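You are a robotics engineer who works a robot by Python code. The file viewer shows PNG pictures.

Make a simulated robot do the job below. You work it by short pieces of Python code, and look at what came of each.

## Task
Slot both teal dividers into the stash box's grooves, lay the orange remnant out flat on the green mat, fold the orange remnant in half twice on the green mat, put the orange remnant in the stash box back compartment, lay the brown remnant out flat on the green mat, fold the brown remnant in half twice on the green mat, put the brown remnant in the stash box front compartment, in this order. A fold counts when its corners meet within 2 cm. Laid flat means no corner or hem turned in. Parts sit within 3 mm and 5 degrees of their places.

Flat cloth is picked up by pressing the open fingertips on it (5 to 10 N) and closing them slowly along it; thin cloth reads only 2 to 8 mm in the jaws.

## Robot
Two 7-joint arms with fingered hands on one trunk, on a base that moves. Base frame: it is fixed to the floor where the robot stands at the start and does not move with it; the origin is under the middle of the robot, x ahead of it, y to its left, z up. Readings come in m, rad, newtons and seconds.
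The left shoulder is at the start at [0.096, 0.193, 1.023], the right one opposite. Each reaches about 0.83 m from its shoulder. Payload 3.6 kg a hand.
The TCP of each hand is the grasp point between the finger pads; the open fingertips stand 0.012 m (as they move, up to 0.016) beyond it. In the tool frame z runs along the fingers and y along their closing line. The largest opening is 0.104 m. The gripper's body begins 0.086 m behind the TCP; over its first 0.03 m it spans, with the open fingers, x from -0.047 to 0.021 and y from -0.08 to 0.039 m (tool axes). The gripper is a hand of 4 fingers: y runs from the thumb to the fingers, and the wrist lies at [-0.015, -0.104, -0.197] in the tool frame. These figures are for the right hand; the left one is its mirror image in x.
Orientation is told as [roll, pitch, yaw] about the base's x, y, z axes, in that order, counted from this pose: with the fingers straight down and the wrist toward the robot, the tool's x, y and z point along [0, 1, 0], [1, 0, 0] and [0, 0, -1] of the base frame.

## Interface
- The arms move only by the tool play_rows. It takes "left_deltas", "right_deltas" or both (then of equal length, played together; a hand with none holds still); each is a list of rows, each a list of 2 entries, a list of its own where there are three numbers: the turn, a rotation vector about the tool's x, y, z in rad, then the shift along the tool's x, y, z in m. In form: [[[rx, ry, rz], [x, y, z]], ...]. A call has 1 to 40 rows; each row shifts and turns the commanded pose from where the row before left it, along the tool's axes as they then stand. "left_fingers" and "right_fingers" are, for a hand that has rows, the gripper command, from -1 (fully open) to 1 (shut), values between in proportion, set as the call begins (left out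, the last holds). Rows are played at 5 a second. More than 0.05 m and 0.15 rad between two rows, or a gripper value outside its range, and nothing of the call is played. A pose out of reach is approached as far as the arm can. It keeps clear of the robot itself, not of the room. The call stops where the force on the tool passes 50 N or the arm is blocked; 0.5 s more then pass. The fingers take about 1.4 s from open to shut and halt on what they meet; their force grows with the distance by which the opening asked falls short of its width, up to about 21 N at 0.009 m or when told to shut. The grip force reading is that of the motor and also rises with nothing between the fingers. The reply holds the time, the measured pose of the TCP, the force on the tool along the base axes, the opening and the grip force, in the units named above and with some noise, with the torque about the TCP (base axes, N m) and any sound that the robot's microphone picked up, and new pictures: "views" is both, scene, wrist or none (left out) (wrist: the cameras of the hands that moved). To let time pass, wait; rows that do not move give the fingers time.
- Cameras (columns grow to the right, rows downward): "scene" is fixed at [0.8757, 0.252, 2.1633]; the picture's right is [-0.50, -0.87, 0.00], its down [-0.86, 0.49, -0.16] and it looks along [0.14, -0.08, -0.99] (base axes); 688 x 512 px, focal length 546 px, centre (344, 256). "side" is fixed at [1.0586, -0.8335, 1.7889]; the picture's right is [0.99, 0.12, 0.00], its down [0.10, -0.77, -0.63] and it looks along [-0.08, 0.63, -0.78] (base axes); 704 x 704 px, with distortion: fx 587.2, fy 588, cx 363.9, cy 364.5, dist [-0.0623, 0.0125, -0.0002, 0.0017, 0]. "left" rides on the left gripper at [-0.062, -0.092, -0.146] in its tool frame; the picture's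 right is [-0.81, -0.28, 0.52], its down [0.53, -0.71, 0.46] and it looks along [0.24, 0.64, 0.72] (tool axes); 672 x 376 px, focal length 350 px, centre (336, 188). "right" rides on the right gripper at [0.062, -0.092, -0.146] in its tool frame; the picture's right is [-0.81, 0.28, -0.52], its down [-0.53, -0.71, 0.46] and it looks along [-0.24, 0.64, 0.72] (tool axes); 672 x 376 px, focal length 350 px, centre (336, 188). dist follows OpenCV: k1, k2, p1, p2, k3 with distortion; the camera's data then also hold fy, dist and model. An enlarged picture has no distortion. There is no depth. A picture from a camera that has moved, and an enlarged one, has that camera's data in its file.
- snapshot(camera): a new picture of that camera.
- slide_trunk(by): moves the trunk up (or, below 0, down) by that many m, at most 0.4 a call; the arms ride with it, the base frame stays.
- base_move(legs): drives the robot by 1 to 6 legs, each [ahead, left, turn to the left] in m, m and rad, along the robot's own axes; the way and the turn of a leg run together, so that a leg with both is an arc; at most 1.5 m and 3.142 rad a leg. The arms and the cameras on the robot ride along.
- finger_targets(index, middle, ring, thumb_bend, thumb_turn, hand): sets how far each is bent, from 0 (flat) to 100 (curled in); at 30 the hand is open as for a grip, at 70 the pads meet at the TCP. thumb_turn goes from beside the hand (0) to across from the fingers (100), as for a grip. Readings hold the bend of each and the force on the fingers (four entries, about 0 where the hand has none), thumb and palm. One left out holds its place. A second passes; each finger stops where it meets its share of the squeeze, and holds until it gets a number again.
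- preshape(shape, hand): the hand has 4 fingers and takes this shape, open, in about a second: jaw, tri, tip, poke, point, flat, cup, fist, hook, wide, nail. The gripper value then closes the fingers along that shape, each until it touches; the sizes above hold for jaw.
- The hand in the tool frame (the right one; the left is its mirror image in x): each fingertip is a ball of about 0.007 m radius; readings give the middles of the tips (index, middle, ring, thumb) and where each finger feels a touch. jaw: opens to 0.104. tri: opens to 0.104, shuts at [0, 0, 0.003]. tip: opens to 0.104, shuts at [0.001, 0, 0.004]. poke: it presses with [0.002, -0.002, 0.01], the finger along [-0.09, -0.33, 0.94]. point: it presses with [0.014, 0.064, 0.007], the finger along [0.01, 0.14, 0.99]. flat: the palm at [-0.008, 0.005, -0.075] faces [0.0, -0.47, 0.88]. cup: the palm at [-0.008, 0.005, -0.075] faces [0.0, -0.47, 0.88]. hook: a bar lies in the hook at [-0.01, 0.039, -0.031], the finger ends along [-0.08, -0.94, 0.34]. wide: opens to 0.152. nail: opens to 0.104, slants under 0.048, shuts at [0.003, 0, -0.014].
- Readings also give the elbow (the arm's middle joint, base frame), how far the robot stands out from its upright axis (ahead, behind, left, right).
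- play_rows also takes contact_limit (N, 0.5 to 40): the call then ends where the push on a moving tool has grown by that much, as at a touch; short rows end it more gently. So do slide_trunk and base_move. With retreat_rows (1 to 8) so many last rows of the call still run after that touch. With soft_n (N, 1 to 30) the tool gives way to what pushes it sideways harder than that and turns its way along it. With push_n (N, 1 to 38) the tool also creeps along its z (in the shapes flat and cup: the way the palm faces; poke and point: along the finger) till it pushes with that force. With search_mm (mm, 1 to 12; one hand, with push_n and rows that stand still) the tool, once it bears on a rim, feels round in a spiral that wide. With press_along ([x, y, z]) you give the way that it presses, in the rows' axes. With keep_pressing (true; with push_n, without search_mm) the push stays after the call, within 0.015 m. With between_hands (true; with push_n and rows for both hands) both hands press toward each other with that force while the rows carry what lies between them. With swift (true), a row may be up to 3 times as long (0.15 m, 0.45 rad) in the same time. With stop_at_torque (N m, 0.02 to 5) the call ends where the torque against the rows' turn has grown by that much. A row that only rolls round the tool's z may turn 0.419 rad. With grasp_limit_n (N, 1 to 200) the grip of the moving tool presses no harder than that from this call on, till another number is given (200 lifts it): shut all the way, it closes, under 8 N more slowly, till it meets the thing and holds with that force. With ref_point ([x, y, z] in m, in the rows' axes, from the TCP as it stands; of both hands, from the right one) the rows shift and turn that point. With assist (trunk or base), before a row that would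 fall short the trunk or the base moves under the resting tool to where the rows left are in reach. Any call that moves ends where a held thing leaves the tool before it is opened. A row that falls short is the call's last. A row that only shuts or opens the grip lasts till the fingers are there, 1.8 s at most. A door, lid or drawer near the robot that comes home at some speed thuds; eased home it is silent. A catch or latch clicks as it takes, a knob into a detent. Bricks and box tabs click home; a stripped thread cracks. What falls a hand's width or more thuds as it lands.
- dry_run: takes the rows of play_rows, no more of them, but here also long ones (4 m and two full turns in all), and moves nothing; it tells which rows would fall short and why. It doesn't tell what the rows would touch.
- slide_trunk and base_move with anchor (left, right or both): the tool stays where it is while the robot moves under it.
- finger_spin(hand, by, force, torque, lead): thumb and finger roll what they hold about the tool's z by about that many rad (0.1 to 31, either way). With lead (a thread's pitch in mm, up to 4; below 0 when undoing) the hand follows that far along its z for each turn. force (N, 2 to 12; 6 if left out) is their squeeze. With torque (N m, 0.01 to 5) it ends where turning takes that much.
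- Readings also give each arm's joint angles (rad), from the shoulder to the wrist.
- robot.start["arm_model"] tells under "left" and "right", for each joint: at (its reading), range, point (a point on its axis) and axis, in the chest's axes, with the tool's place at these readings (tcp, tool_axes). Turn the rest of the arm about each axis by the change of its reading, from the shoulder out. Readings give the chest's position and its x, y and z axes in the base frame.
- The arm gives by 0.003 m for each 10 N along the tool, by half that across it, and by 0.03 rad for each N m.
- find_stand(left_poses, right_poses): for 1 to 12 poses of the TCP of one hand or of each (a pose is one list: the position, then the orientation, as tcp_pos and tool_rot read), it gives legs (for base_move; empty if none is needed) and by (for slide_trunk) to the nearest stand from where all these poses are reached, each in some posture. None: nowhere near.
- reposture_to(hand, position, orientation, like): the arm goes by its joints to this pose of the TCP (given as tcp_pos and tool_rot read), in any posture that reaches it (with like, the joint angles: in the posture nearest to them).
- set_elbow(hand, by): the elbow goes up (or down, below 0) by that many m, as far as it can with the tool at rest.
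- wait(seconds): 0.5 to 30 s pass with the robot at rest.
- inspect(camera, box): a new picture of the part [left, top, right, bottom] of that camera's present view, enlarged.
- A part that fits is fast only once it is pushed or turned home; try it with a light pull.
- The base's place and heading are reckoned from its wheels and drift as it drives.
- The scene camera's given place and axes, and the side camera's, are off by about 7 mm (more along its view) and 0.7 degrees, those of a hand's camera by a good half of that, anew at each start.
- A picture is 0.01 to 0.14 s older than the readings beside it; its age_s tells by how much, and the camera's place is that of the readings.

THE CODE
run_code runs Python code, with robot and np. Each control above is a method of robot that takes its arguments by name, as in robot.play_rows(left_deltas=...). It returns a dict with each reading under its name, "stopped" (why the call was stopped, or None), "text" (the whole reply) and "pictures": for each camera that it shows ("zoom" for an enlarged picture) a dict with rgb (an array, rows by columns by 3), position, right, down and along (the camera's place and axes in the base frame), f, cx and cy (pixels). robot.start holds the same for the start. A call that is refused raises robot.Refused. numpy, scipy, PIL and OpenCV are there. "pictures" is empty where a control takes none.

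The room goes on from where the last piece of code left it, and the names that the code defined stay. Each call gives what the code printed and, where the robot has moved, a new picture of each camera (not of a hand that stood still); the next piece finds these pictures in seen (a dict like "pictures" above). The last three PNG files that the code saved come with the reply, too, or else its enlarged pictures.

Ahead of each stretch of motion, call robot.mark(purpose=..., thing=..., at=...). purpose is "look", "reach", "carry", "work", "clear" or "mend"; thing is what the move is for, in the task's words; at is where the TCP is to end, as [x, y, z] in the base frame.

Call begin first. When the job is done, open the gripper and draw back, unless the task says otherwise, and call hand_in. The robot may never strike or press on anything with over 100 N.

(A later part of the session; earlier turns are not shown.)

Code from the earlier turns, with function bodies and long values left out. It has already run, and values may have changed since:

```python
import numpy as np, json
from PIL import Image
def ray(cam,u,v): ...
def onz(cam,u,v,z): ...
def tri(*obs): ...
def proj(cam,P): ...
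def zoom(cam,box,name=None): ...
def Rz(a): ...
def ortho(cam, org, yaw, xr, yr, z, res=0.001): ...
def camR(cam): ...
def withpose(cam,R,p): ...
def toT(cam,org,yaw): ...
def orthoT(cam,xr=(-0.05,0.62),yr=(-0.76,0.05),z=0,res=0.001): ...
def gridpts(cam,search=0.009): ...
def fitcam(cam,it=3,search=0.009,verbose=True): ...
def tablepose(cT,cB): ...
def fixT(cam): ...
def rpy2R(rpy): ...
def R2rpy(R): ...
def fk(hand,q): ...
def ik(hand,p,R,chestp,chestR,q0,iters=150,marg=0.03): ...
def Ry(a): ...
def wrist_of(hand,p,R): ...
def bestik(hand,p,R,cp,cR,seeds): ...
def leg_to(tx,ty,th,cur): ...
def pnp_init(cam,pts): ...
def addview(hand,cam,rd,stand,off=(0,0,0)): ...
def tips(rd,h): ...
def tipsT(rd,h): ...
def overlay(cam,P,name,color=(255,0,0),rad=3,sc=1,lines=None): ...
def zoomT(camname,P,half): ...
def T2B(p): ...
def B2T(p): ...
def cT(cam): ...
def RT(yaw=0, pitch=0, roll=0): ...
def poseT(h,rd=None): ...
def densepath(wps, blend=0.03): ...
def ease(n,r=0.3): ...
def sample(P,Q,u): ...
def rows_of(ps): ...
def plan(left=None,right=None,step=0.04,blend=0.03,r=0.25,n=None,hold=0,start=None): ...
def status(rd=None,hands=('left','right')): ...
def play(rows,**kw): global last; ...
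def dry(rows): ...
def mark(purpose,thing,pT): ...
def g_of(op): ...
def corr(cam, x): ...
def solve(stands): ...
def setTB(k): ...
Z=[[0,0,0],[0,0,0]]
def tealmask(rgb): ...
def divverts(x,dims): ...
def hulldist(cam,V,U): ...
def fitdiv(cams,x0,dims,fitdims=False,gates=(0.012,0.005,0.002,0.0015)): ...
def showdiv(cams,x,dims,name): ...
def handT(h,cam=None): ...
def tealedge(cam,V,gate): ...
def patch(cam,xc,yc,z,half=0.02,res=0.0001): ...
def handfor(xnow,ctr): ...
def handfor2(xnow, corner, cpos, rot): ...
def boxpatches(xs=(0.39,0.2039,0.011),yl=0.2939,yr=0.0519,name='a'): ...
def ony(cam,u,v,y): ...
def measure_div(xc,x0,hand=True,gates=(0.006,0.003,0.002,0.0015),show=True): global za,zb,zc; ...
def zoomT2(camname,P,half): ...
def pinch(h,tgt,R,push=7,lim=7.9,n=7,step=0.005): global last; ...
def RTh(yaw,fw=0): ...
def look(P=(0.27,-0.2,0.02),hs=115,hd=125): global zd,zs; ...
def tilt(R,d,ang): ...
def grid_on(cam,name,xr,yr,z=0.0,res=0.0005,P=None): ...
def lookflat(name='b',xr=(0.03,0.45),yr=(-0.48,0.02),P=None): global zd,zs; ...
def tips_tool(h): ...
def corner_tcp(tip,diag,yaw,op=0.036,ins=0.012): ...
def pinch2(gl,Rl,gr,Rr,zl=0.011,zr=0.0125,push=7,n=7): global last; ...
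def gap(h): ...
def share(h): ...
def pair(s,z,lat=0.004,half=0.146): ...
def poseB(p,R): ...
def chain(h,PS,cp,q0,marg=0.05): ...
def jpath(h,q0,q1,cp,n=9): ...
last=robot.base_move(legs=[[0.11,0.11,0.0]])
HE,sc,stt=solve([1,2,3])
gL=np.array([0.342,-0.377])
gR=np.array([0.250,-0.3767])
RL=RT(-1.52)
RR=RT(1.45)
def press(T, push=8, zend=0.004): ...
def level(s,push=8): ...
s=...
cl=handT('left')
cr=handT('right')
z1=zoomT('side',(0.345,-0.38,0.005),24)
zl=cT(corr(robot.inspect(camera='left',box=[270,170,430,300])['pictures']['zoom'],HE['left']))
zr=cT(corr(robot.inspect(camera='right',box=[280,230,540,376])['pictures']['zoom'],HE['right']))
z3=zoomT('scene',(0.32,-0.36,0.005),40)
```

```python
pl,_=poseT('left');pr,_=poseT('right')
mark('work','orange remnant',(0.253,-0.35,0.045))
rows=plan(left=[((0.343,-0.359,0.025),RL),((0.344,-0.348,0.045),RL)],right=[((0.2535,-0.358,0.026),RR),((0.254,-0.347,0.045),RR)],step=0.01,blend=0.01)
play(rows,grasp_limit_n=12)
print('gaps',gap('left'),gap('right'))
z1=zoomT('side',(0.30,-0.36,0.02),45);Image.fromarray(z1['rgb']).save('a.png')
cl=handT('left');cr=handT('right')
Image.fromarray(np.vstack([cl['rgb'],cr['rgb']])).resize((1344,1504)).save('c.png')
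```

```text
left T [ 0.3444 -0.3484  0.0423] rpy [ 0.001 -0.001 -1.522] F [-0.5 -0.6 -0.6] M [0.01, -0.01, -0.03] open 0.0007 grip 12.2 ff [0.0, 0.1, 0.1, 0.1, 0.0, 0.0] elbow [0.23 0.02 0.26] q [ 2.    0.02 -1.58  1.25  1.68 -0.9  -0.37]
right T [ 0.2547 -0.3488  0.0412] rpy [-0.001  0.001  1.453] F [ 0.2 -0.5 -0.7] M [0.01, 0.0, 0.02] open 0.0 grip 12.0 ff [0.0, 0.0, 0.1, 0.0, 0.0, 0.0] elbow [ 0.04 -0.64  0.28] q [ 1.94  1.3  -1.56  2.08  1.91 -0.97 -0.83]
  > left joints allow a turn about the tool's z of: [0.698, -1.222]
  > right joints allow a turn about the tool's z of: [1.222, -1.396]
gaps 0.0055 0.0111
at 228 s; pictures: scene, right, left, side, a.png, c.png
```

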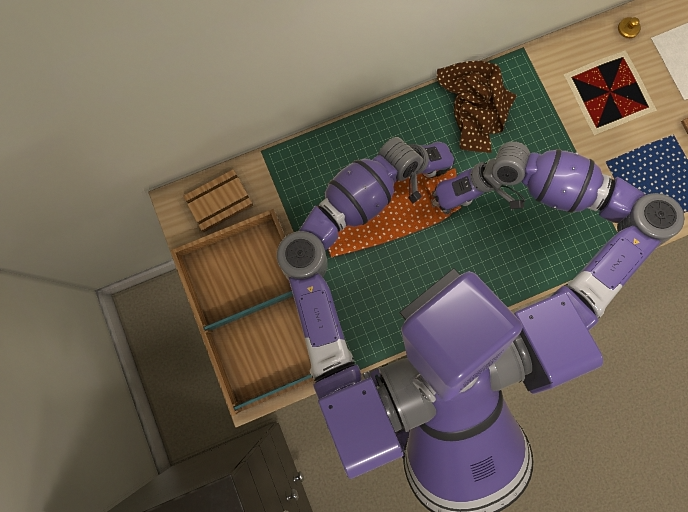

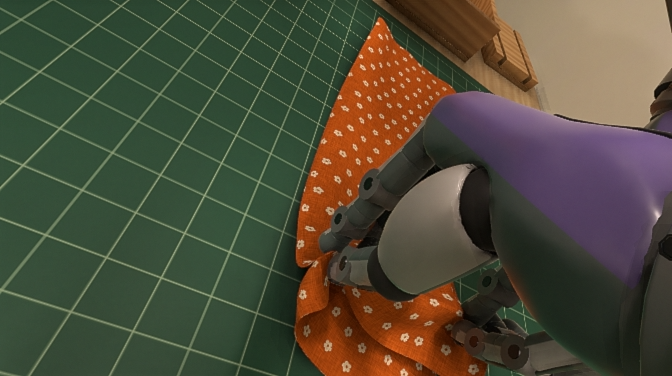

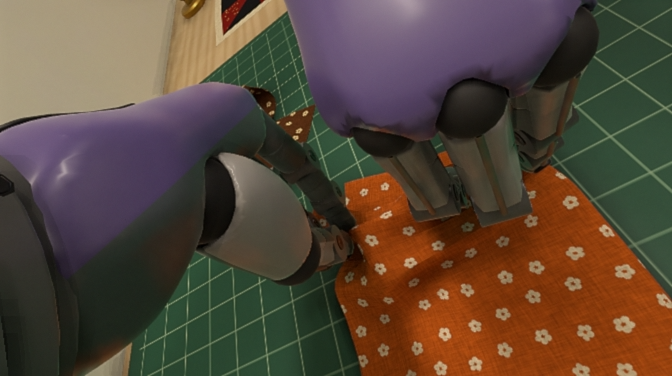

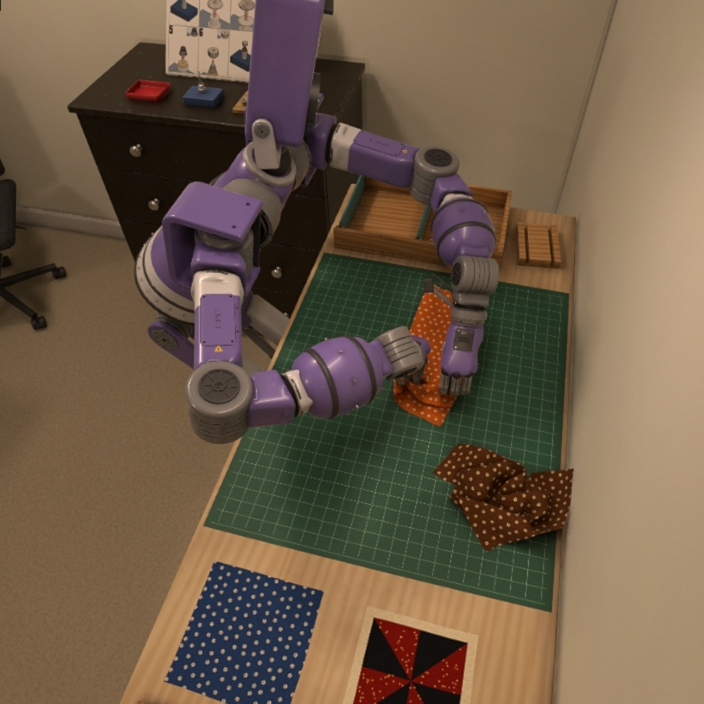

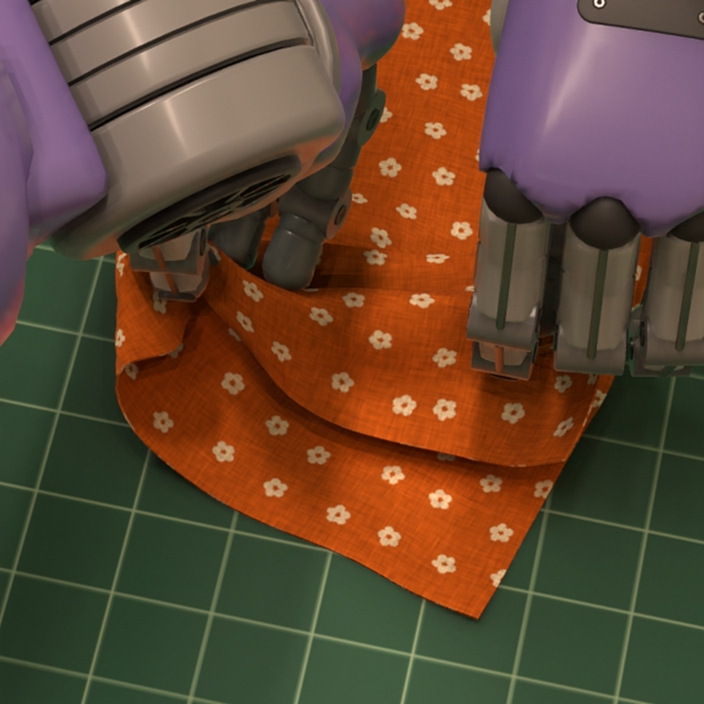

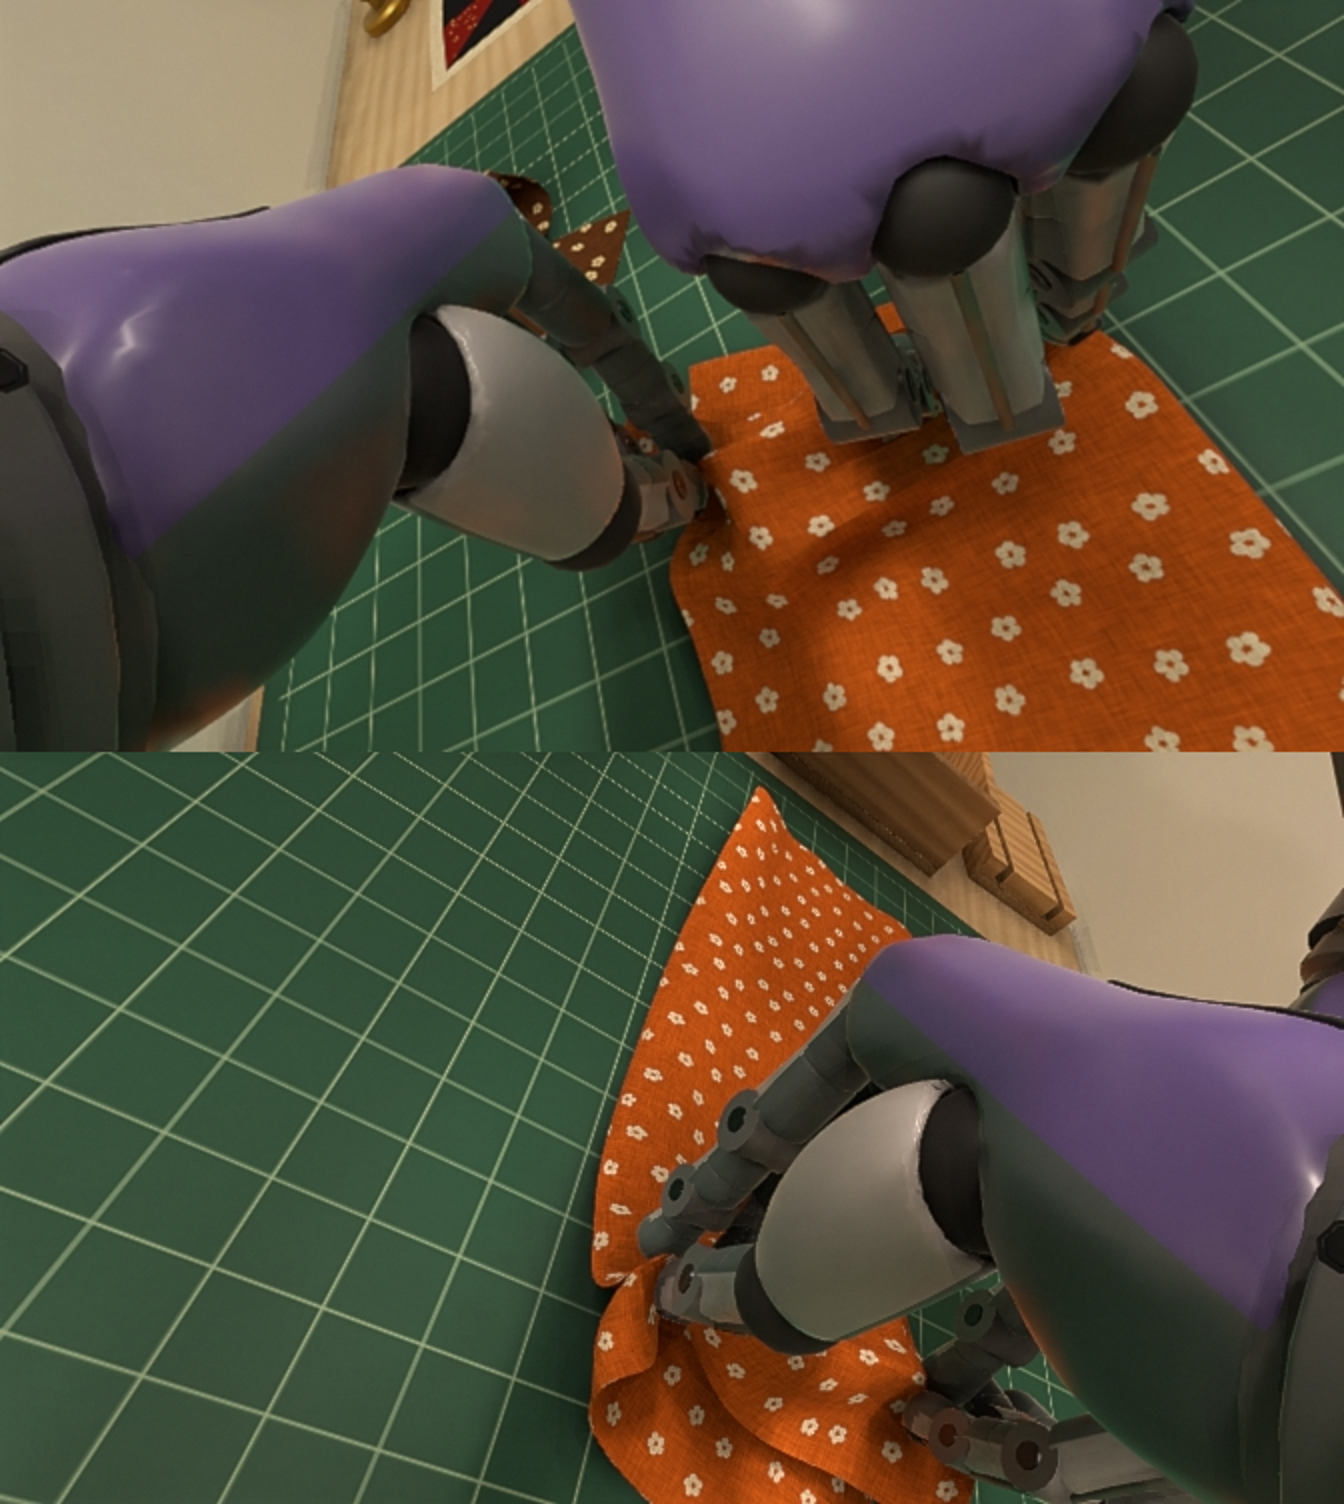

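```python
print(onz(z1,480,619,0.001))
mark('mend','orange remnant',(0.25,-0.385,0.035))
rows=plan(left=[((0.342,-0.366,0.026),RL),((0.341,-0.377,0.018),RL)],right=[((0.2525,-0.365,0.027),RR),((0.250,-0.376,0.0185),RR)],step=0.012,blend=0.01)
play(rows)
rows=plan(left=[((0.341,-0.386,0.018),RL),((0.341,-0.392,0.04),RL)],right=[((0.249,-0.385,0.0185),RR),((0.249,-0.392,0.04),RR)],step=0.006,blend=0.005,r=0.1)
play(rows,left_fingers=g_of(0.044),right_fingers=g_of(0.044))
z1=zoomT('side',(0.30,-0.38,0.005),45);Image.fromarray(z1['rgb']).save('a.png')
cl=handT('left');cr=handT('right')
Image.fromarray(np.vstack([cl['rgb'],cr['rgb']])).resize((1344,1504)).save('c.png')
```

```text
[ 0.3445 -0.4178  0.001 ]
left T [ 0.3393 -0.3763  0.018 ] rpy [-0.     0.009 -1.521] F [-1.1 -0.1  0.9] M [-0.02, -0.01, -0.02] open 0.0007 grip 12.1 ff [0.1, 0.1, 0.0, 0.0, 0.0, 0.0] elbow [ 0.22 -0.01  0.25] q [ 1.96 -0.08 -1.6   1.14  1.65 -0.88 -0.39]
right T [ 0.249  -0.3745  0.0186] rpy [ 0.008 -0.002  1.445] F [ 0.4 -0.1  1. ] M [-0.01, 0.01, 0.01] open 0.0 grip 12.1 ff [0.1, 0.0, 0.0, 0.1, 0.0, 0.0] elbow [ 0.02 -0.65  0.27] q [ 1.88  1.35 -1.57  2.04  1.94 -0.95 -0.96]
  > left joints allow a turn about the tool's z of: [0.524, -1.222]
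  > right joints allow a turn about the tool's z of: [1.396, -1.396]
left T [ 0.342  -0.3927  0.041 ] rpy [-0.003 -0.005 -1.522] F [ 0.5 -0.3  0.1] M [0.0, -0.02, 0.01] open 0.0432 grip 0.0 ff [0.0, 0.1, 0.0, 0.0, 0.0, 0.1] elbow [ 0.23 -0.03  0.26] q [ 1.99 -0.13 -1.58  1.09  1.69 -0.9  -0.39]
right T [ 0.2486 -0.3922  0.0402] rpy [-0.003  0.001  1.449] F [ 0.1 -0.1 -0.4] M [0.0, -0.01, 0.02] open 0.043 grip 0.1 ff [0.0, 0.0, 0.0, 0.1, 0.1, 0.0] elbow [ 0.   -0.65  0.28] q [ 1.9   1.4  -1.53  2.03  1.99 -1.02 -1.  ]
  > left joints allow a turn about the tool's z of: [0.524, -1.222]
  > right joints allow a turn about the tool's z of: [1.222, -1.396]
at 231 s; pictures: scene, right, left, side, a.png, c.png
```

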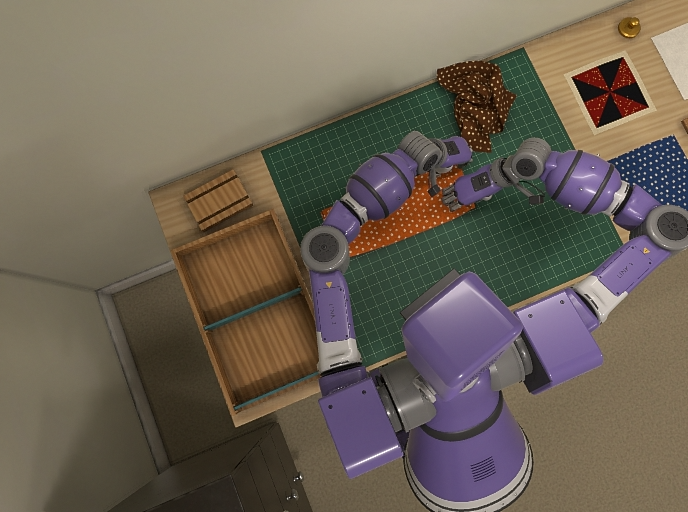

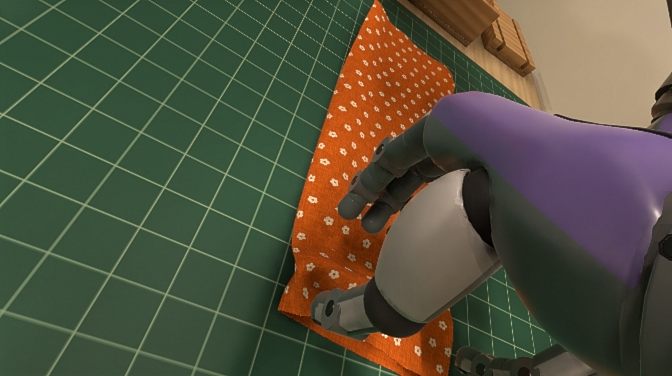

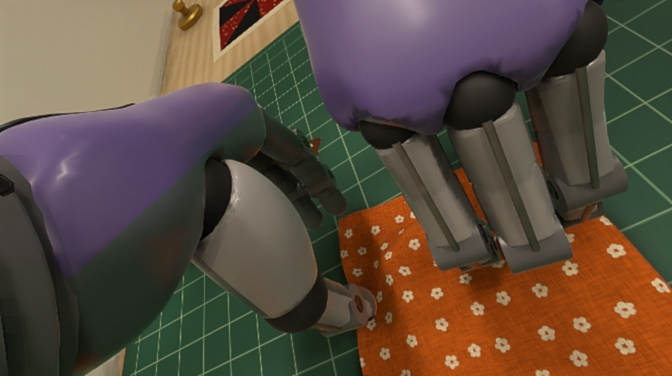

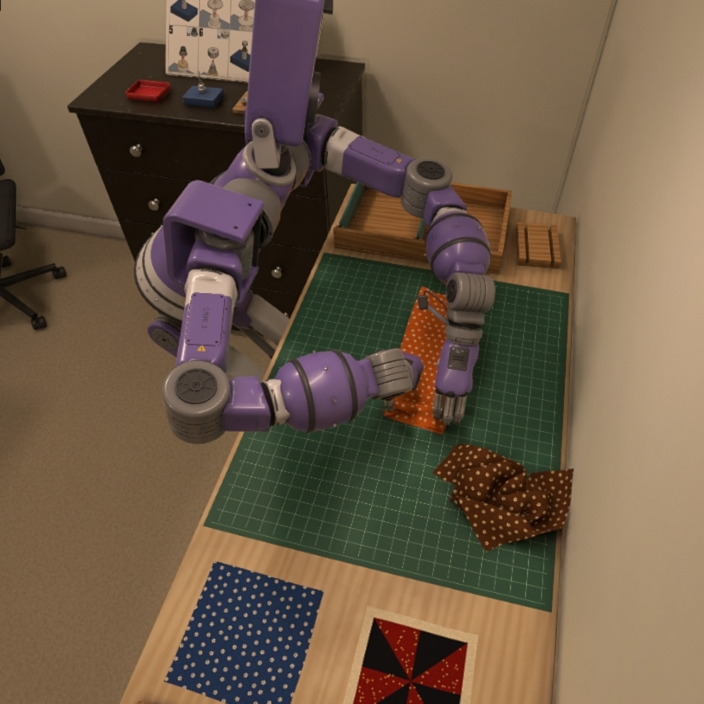

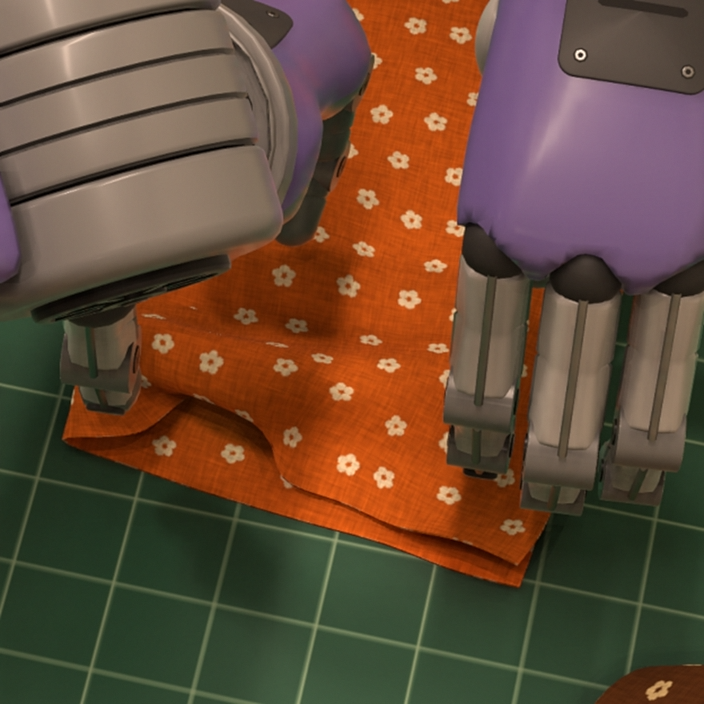

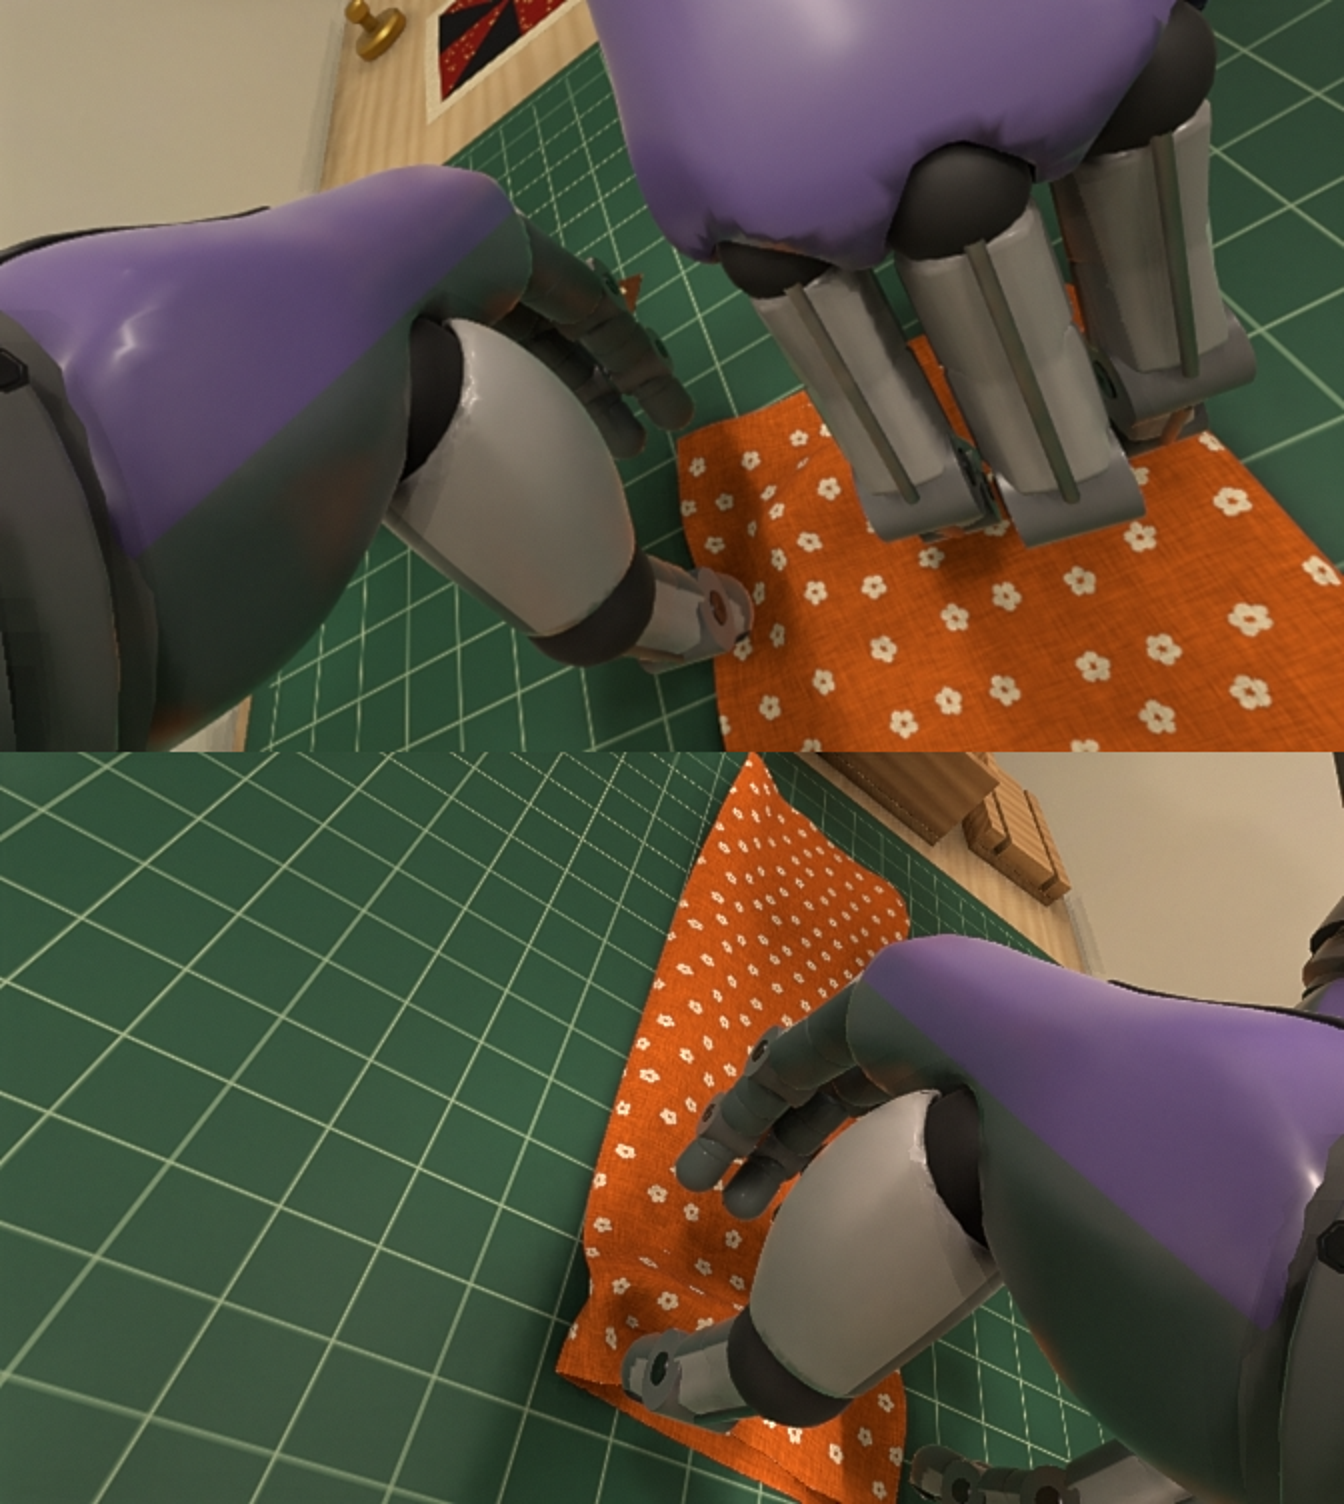

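```python
print('fold end',onz(z1,62,441,0.002),onz(cr,556/2,(1370-752)/2,0.002))
print('far bottom',onz(z1,521,587,0.001),'top',onz(z1,517,565,0.003),onz(cl,678/2,438/2,0.002))
print('mid hem',onz(z1,290,518,0.001))
print('far hem',onz(cl,685/2,535/2,0.002),onz(cl,716/2,680/2,0.002))
print('fold edge',onz(cr,586/2,(1235-752)/2,0.003),onz(cr,610/2,(1120-752)/2,0.003))
lookflat('b',(0.15,0.45),(-0.5,0.0))
```

```text
fold end [ 0.2323 -0.4206  0.002 ] [ 0.2332 -0.4207  0.002 ]
far bottom [ 0.3516 -0.4345  0.001 ] top [ 0.3496 -0.4297  0.003 ] [ 0.3503 -0.4349  0.002 ]
mid hem [ 0.2925 -0.4285  0.001 ]
far hem [ 0.3574 -0.4011  0.002 ] [ 0.36   -0.3575  0.002 ]
fold edge [ 0.2303 -0.3805  0.003 ] [ 0.227  -0.3372  0.003 ]
at 231 s; pictures: b.png, a.png
```

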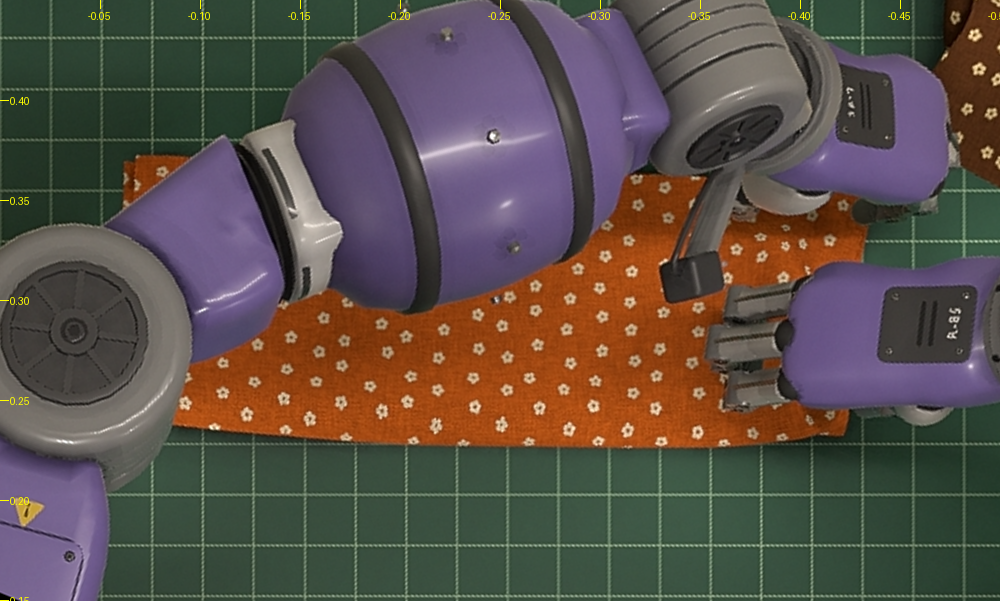

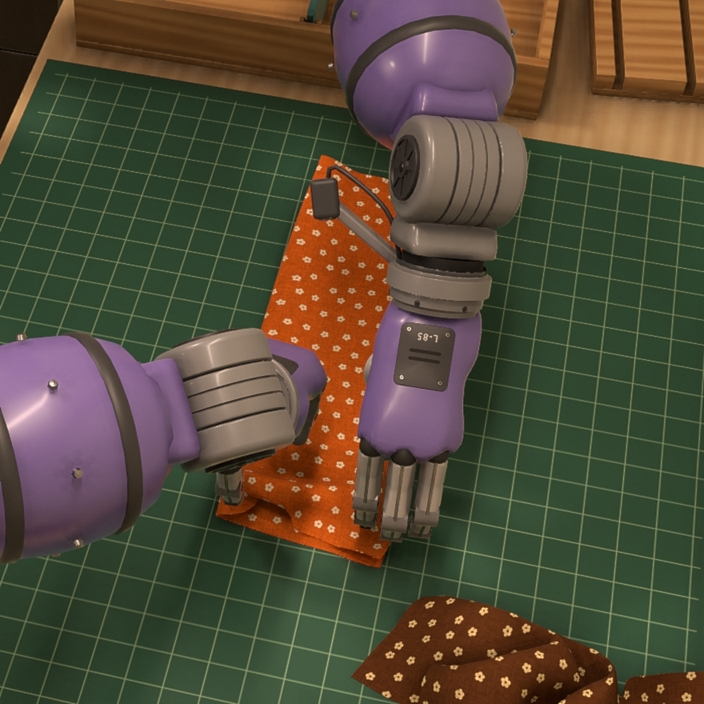

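```python
gL=np.array([0.336,-0.412]);gR=np.array([0.2484,-0.402]);RL=RT(-1.62,-0.03);RR=RT(1.455,0.028)
rows=plan(left=[((gL[0],gL[1],0.032),RL),((gL[0],gL[1],0.02),RL)],right=[((gR[0],gR[1],0.032),RR),((gR[0],gR[1],0.021),RR)],step=0.012,blend=0.008)
dd=dry(rows)
if 'every row' in dd['text']:
    mark('mend','orange remnant',(gR[0],gR[1],0.012))
    play(rows)
    s=press({'left':(gL,RL),'right':(gR,RR)})
    if max(abs(v[0]) for v in s.values())>0.012: s=level(s)
    print(tipsT(last,'left'),tipsT(last,'right'))
    z1=zoomT('side',(0.30,-0.40,0.005),45);Image.fromarray(z1['rgb']).save('a.png')
    cl=handT('left');cr=handT('right')
    Image.fromarray(np.vstack([cl['rgb'],cr['rgb']])).resize((1344,1504)).save('c.png')
```

```text
5 rows: every row is in reach
left fingertips at the last pose, as now bent (base frame): [[1.101, -0.226, 0.835], [1.118, -0.229, 0.835], [1.135, -0.232, 0.839], [1.118, -0.169, 0.838]]
right fingertips at the last pose, as now bent (base frame): [[1.028, -0.15, 0.838], [1.044, -0.154, 0.838], [1.06, -0.158, 0.842], [1.019, -0.209, 0.837]]
left T [ 0.3359 -0.4116  0.0178] rpy [-0.002  0.033 -1.621] F [0.2 0.  0.2] M [0.03, -0.02, 0.06] open 0.0432 grip 0.0 ff [0.1, 0.1, 0.1, 0.1, 0.1, 0.0] elbow [ 0.21 -0.06  0.24] q [ 1.94 -0.25 -1.56  0.9   1.72 -0.97 -0.58]
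right T [ 0.2487 -0.4027  0.0202] rpy [-0.002 -0.028  1.454] F [-0.2 -0.1  0.6] M [0.02, 0.0, 0.0] open 0.043 grip 0.0 ff [0.1, 0.0, 0.1, 0.0, 0.0, 0.1] elbow [-0.   -0.65  0.28] q [ 1.85  1.41 -1.54  1.98  2.04 -0.98 -1.11]
  > left joints allow a turn about the tool's z of: [0.175, -1.222]
  > right joints allow a turn about the tool's z of: [1.571, -1.396]
STOPPED: stopped in row 4 (right hand): the force on the tool changed by as much as was asked; the commanded pose now lies on the row's line, as far along as the tool got
left T [ 0.3364 -0.4103  0.0126] rpy [ 0.     0.03  -1.621] F [0.4 0.1 2. ] M [-0.06, 0.02, 0.01] open 0.0427 grip 0.0 ff [1.8, 0.0, 0.1, 0.0, 0.0, 0.1] elbow [ 0.21 -0.06  0.24] q [ 1.92 -0.25 -1.56  0.89  1.71 -0.96 -0.59]
right T [ 0.249  -0.402   0.0117] rpy [-0.001 -0.029  1.455] F [ 0.2 -0.4  0.1] M [-0.04, 0.0, 0.02] open 0.0447 grip 0.1 ff [0.0, 0.1, 0.1, 0.0, 0.5, 0.0] elbow [ 0.   -0.65  0.28] q [ 1.83  1.4  -1.54  1.98  2.03 -0.96 -1.12]
  > left_touch: [[-0.0104, 0.0298, 0.0118], -, -, -]
  > right_touch: [-, -, -, [0.003, -0.0344, 0.0123]]
  > left joints allow a turn about the tool's z of: [0.175, -1.222]
  > right joints allow a turn about the tool's z of: [2.793, -1.396]
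  > stopped in row 4 (right hand): the force on the tool changed by as much as was asked; the commanded pose now lies on the row's line, as far along as the tool got
left T [ 0.3351 -0.4115  0.0114] rpy [-0.001  0.024 -1.62 ] F [0.6 0.4 7.9] M [-0.15, 0.02, 0.0] open 0.0442 grip 0.0 ff [5.0, 1.3, 0.0, 0.0, 0.1, 0.0] elbow [ 0.21 -0.06  0.24] q [ 1.92 -0.25 -1.56  0.89  1.71 -0.96 -0.59]
right T [ 0.2492 -0.4018  0.0113] rpy [-0.005 -0.025  1.457] F [ 0.4 -1.4  8. ] M [-0.15, 0.09, 0.0] open 0.0443 grip 0.0 ff [0.1, 0.1, 0.1, 0.0, 6.5, 0.0] elbow [ 0.   -0.65  0.27] q [ 1.83  1.4  -1.54  1.98  2.02 -0.96 -1.11]
  > left_touch: [[-0.0097, 0.0302, 0.012], [0.0075, 0.0273, 0.0117], -, -]
  > right_touch: [-, -, -, [0.004, -0.0336, 0.0113]]
  > left joints allow a turn about the tool's z of: [0.175, -1.222]
  > right joints allow a turn about the tool's z of: [2.793, -1.396]
{'left': (0.0191, 7.9), 'right': (-0.0209, 8.0)}
left T [ 0.3363 -0.4111  0.0115] rpy [ 0.003  0.015 -1.62 ] F [0.6 0.8 7.3] M [-0.2, -0.01, -0.01] open 0.0452 grip 0.1 ff [2.4, 5.3, 0.0, 0.0, 0.0, 0.0] elbow [ 0.21 -0.06  0.24] q [ 1.92 -0.25 -1.56  0.9   1.71 -0.95 -0.6 ]
right T [ 0.2487 -0.4009  0.0106] rpy [-0.005 -0.016  1.455] F [0.1 0.3 5.8] M [0.08, -0.03, -0.04] open 0.0444 grip 0.0 ff [0.0, 0.0, 0.0, 0.0, 1.5, 0.0] elbow [ 0.   -0.65  0.27] q [ 1.83  1.4  -1.54  1.98  2.01 -0.96 -1.1 ]
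  > left_touch: [[-0.0104, 0.031, 0.0117], [0.0081, 0.0284, 0.0122], -, -]
  > right_touch: [-, -, -, [0.0048, -0.0338, 0.0114]]
  > left joints allow a turn about the tool's z of: [0.175, -1.222]
  > right joints allow a turn about the tool's z of: [2.793, -1.396]
{'left': (0.0267, 7.3), 'right': (0.0146, 5.8)}
[[ 0.329  -0.4396  0.0068]
 [ 0.3458 -0.4403  0.0065]
 [ 0.3631 -0.4421  0.0108]
 [ 0.3379 -0.3806  0.0095]] [[ 0.2449 -0.3722  0.0077]
 [ 0.2636 -0.373   0.0068]
 [ 0.2794 -0.3747  0.0111]
 [ 0.2445 -0.4293  0.0066]]
at 236 s; pictures: scene, right, left, side, a.png, c.png
```

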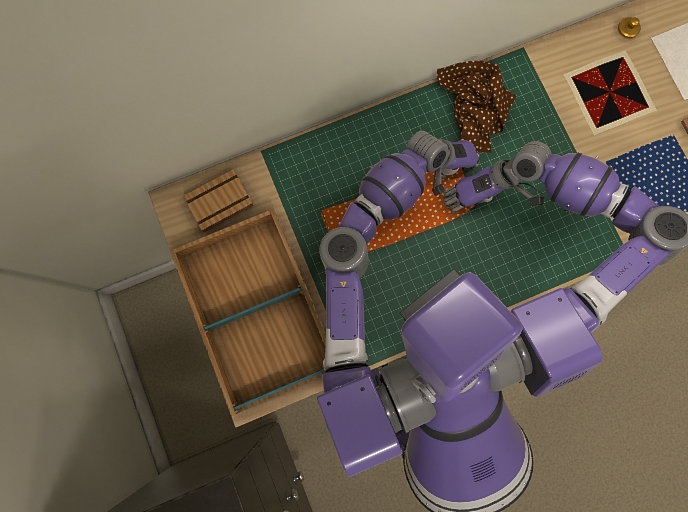

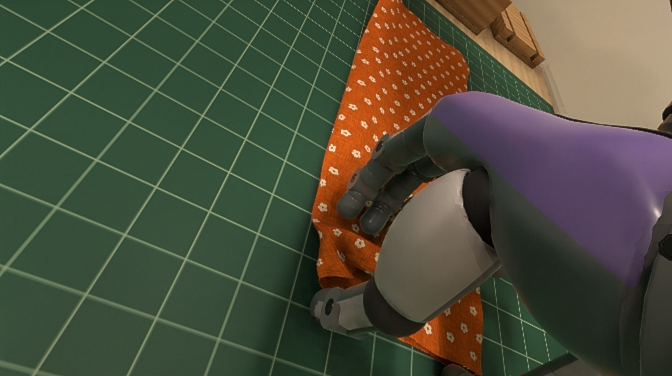

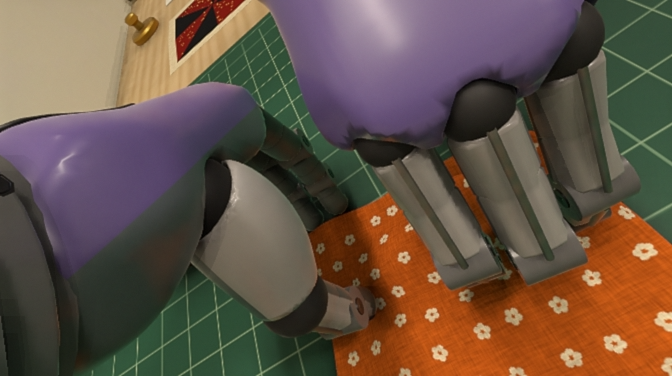

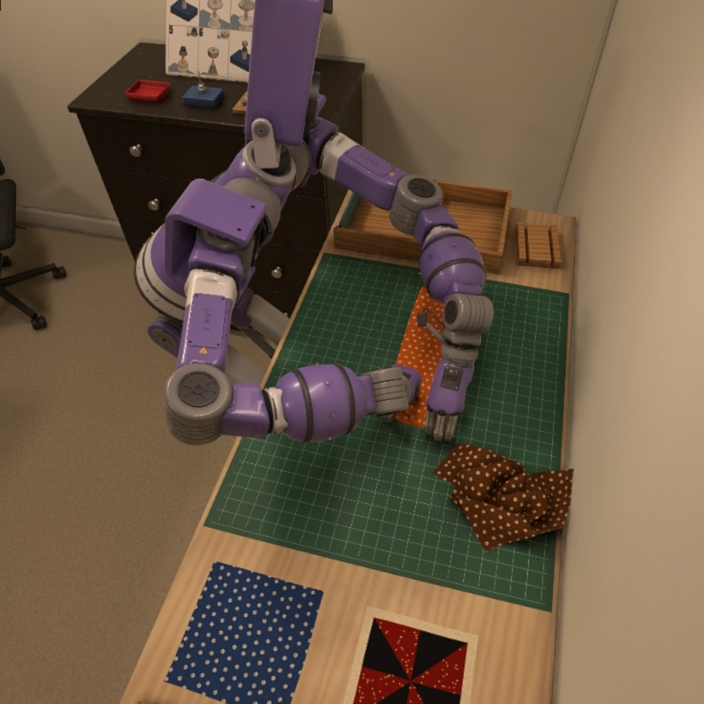

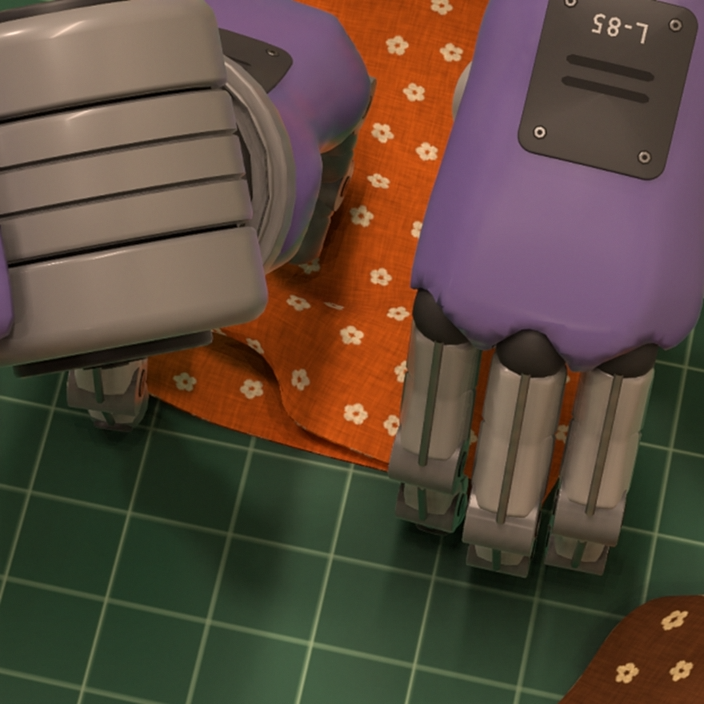

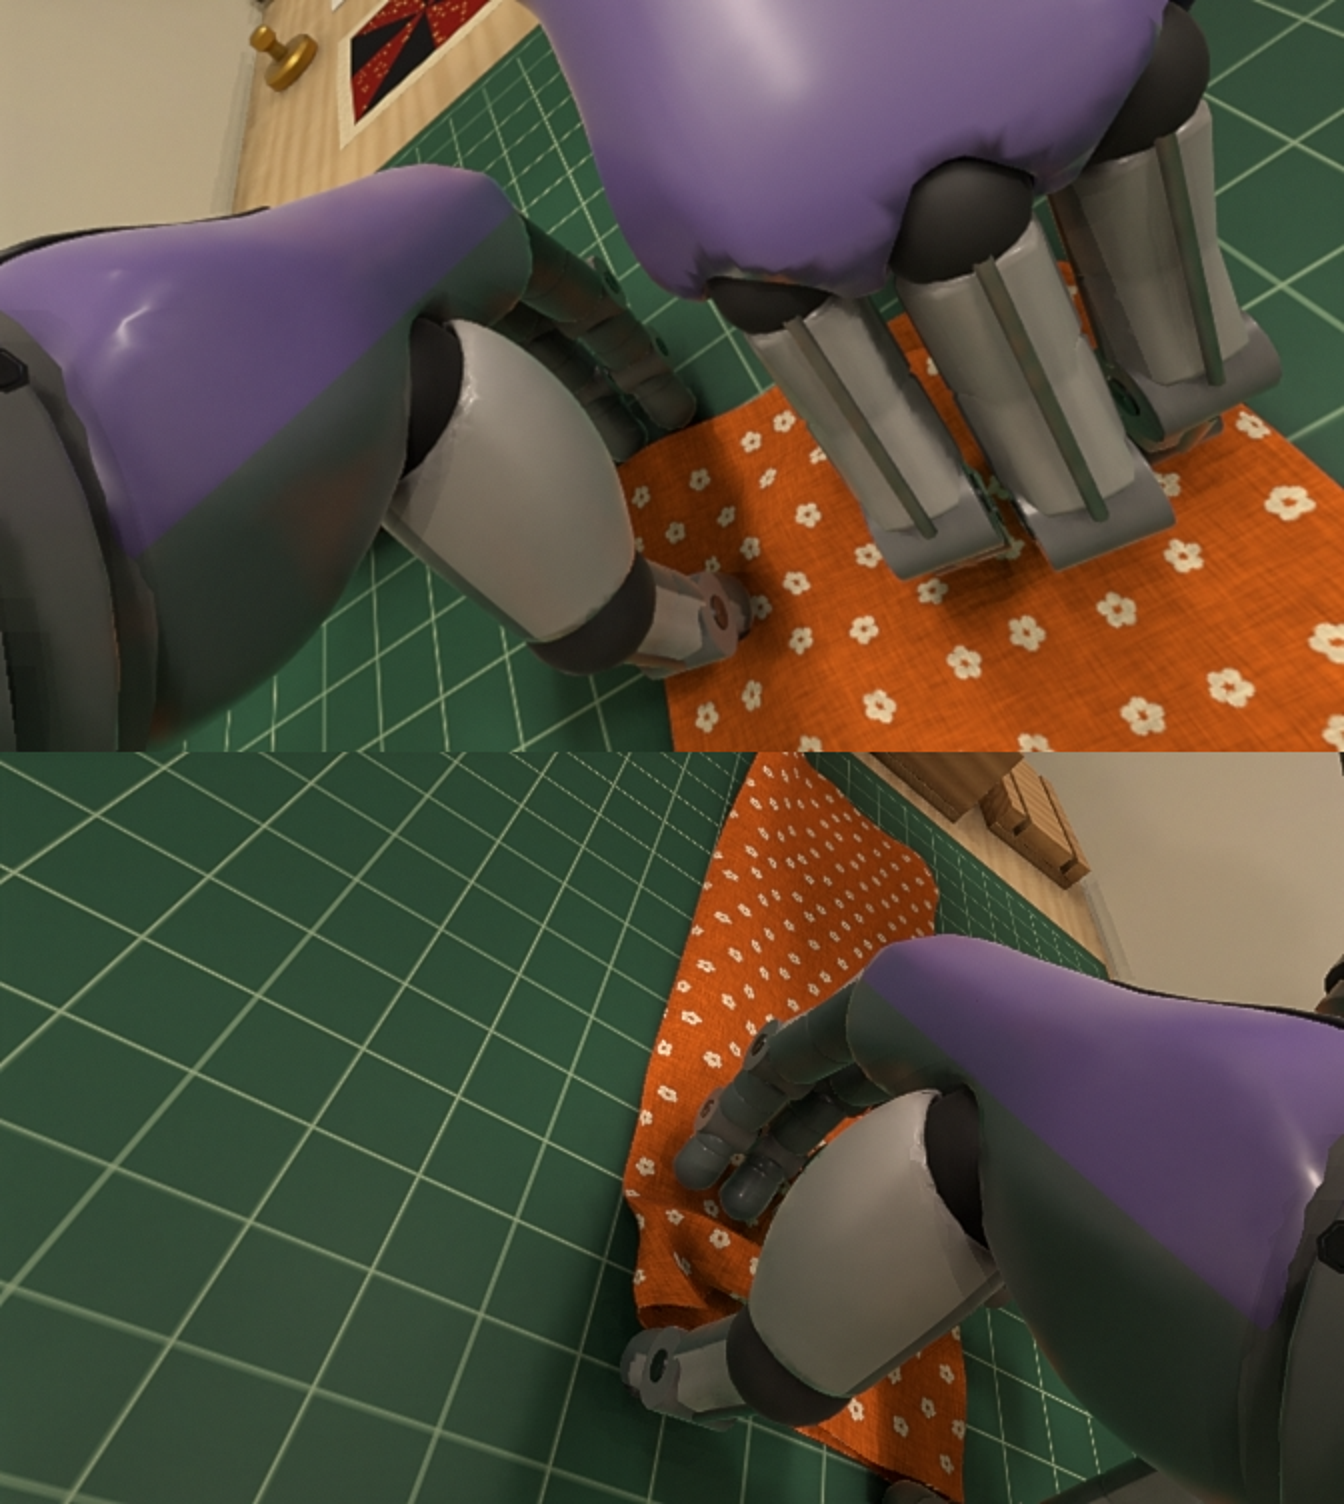

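```python
play({'left_deltas':[[[-0.013,0,0],[0,0,0]],Z],'right_deltas':[[[-0.003,0,0],[0,0,0]],Z]},push_n=8)
print(share('left'),share('right'))
n=9
L=[[[0.0035 if k>1 else 0,0,0],[0,-0.0024,0]] for k in range(n)]+[Z]*3
R_=[[[-0.0035 if k>1 else 0,0,0],[0,0.0024,0]] for k in range(n)]+[Z]*3
play({'left_deltas':L,'right_deltas':R_},left_fingers=1,right_fingers=1,push_n=7,grasp_limit_n=7.9)
print('gaps',gap('left'),gap('right'));print(tipsT(last,'left'),tipsT(last,'right'))
z1=zoomT('side',(0.30,-0.39,0.005),45);Image.fromarray(z1['rgb']).save('a.png')
cl=handT('left');cr=handT('right')
Image.fromarray(np.vstack([cl['rgb'],cr['rgb']])).resize((1344,1504)).save('c.png')
```

```text
left T [ 0.3348 -0.4106  0.0115] rpy [ 0.     0.008 -1.622] F [ 0.5 -0.8  8.4] M [0.04, 0.01, 0.0] open 0.0445 grip 0.0 ff [3.1, 0.0, 0.0, 0.0, 0.0, 0.0] elbow [ 0.21 -0.06  0.23] q [ 1.91 -0.24 -1.55  0.91  1.71 -0.94 -0.6 ]
right T [ 0.2482 -0.4016  0.0126] rpy [-0.001 -0.024  1.453] F [-0.6 -0.7  9.1] M [-0.01, 0.03, -0.03] open 0.0435 grip 0.0 ff [0.0, 0.0, 0.0, 0.0, 4.8, 0.0] elbow [ 0.   -0.65  0.27] q [ 1.83  1.4  -1.54  1.98  2.02 -0.96 -1.11]
  > left_touch: [[-0.0101, 0.0327, 0.0111], -, -, -]
  > right_touch: [-, -, -, [0.0048, -0.0334, 0.0116]]
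  > left joints allow a turn about the tool's z of: [0.175, -1.396]
  > right joints allow a turn about the tool's z of: [2.967, -1.396]
(-0.0045, 8.4) (-0.0019, 9.1)
left T [ 0.3369 -0.3897  0.0128] rpy [ 0.008  0.028 -1.615] F [-1.4 -0.6  7.9] M [0.07, -0.06, 0.01] open 0.0001 grip 7.9 ff [0.0, 0.0, 0.0, 0.0, 0.1, 0.0] elbow [ 0.22 -0.04  0.24] q [ 1.92 -0.17 -1.57  1.01  1.68 -0.95 -0.55]
right T [ 0.2516 -0.3798  0.0137] rpy [-0.001 -0.043  1.461] F [ 0.2 -1.9  5.8] M [-0.05, -0.01, 0.05] open 0.0 grip 7.9 ff [0.0, 0.0, 0.1, 0.1, 3.9, 0.0] elbow [ 0.01 -0.64  0.27] q [ 1.82  1.36 -1.53  2.    2.01 -0.94 -1.06]
  > right_touch: [-, -, -, [0.003, -0.0164, 0.0128]]
  > left joints allow a turn about the tool's z of: [0.349, -1.396]
  > right joints allow a turn about the tool's z of: [2.793, -1.396]
gaps 0.012 0.0142
[[ 0.3297 -0.3911  0.0091]
 [ 0.3478 -0.3929  0.0089]
 [ 0.3644 -0.3907  0.0121]
 [ 0.3379 -0.3799  0.0091]] [[ 0.2458 -0.3764  0.009 ]
 [ 0.2629 -0.3799  0.0111]
 [ 0.2794 -0.3814  0.0121]
 [ 0.251  -0.3921  0.0096]]
at 239 s; pictures: scene, right, left, side, a.png, c.png
```

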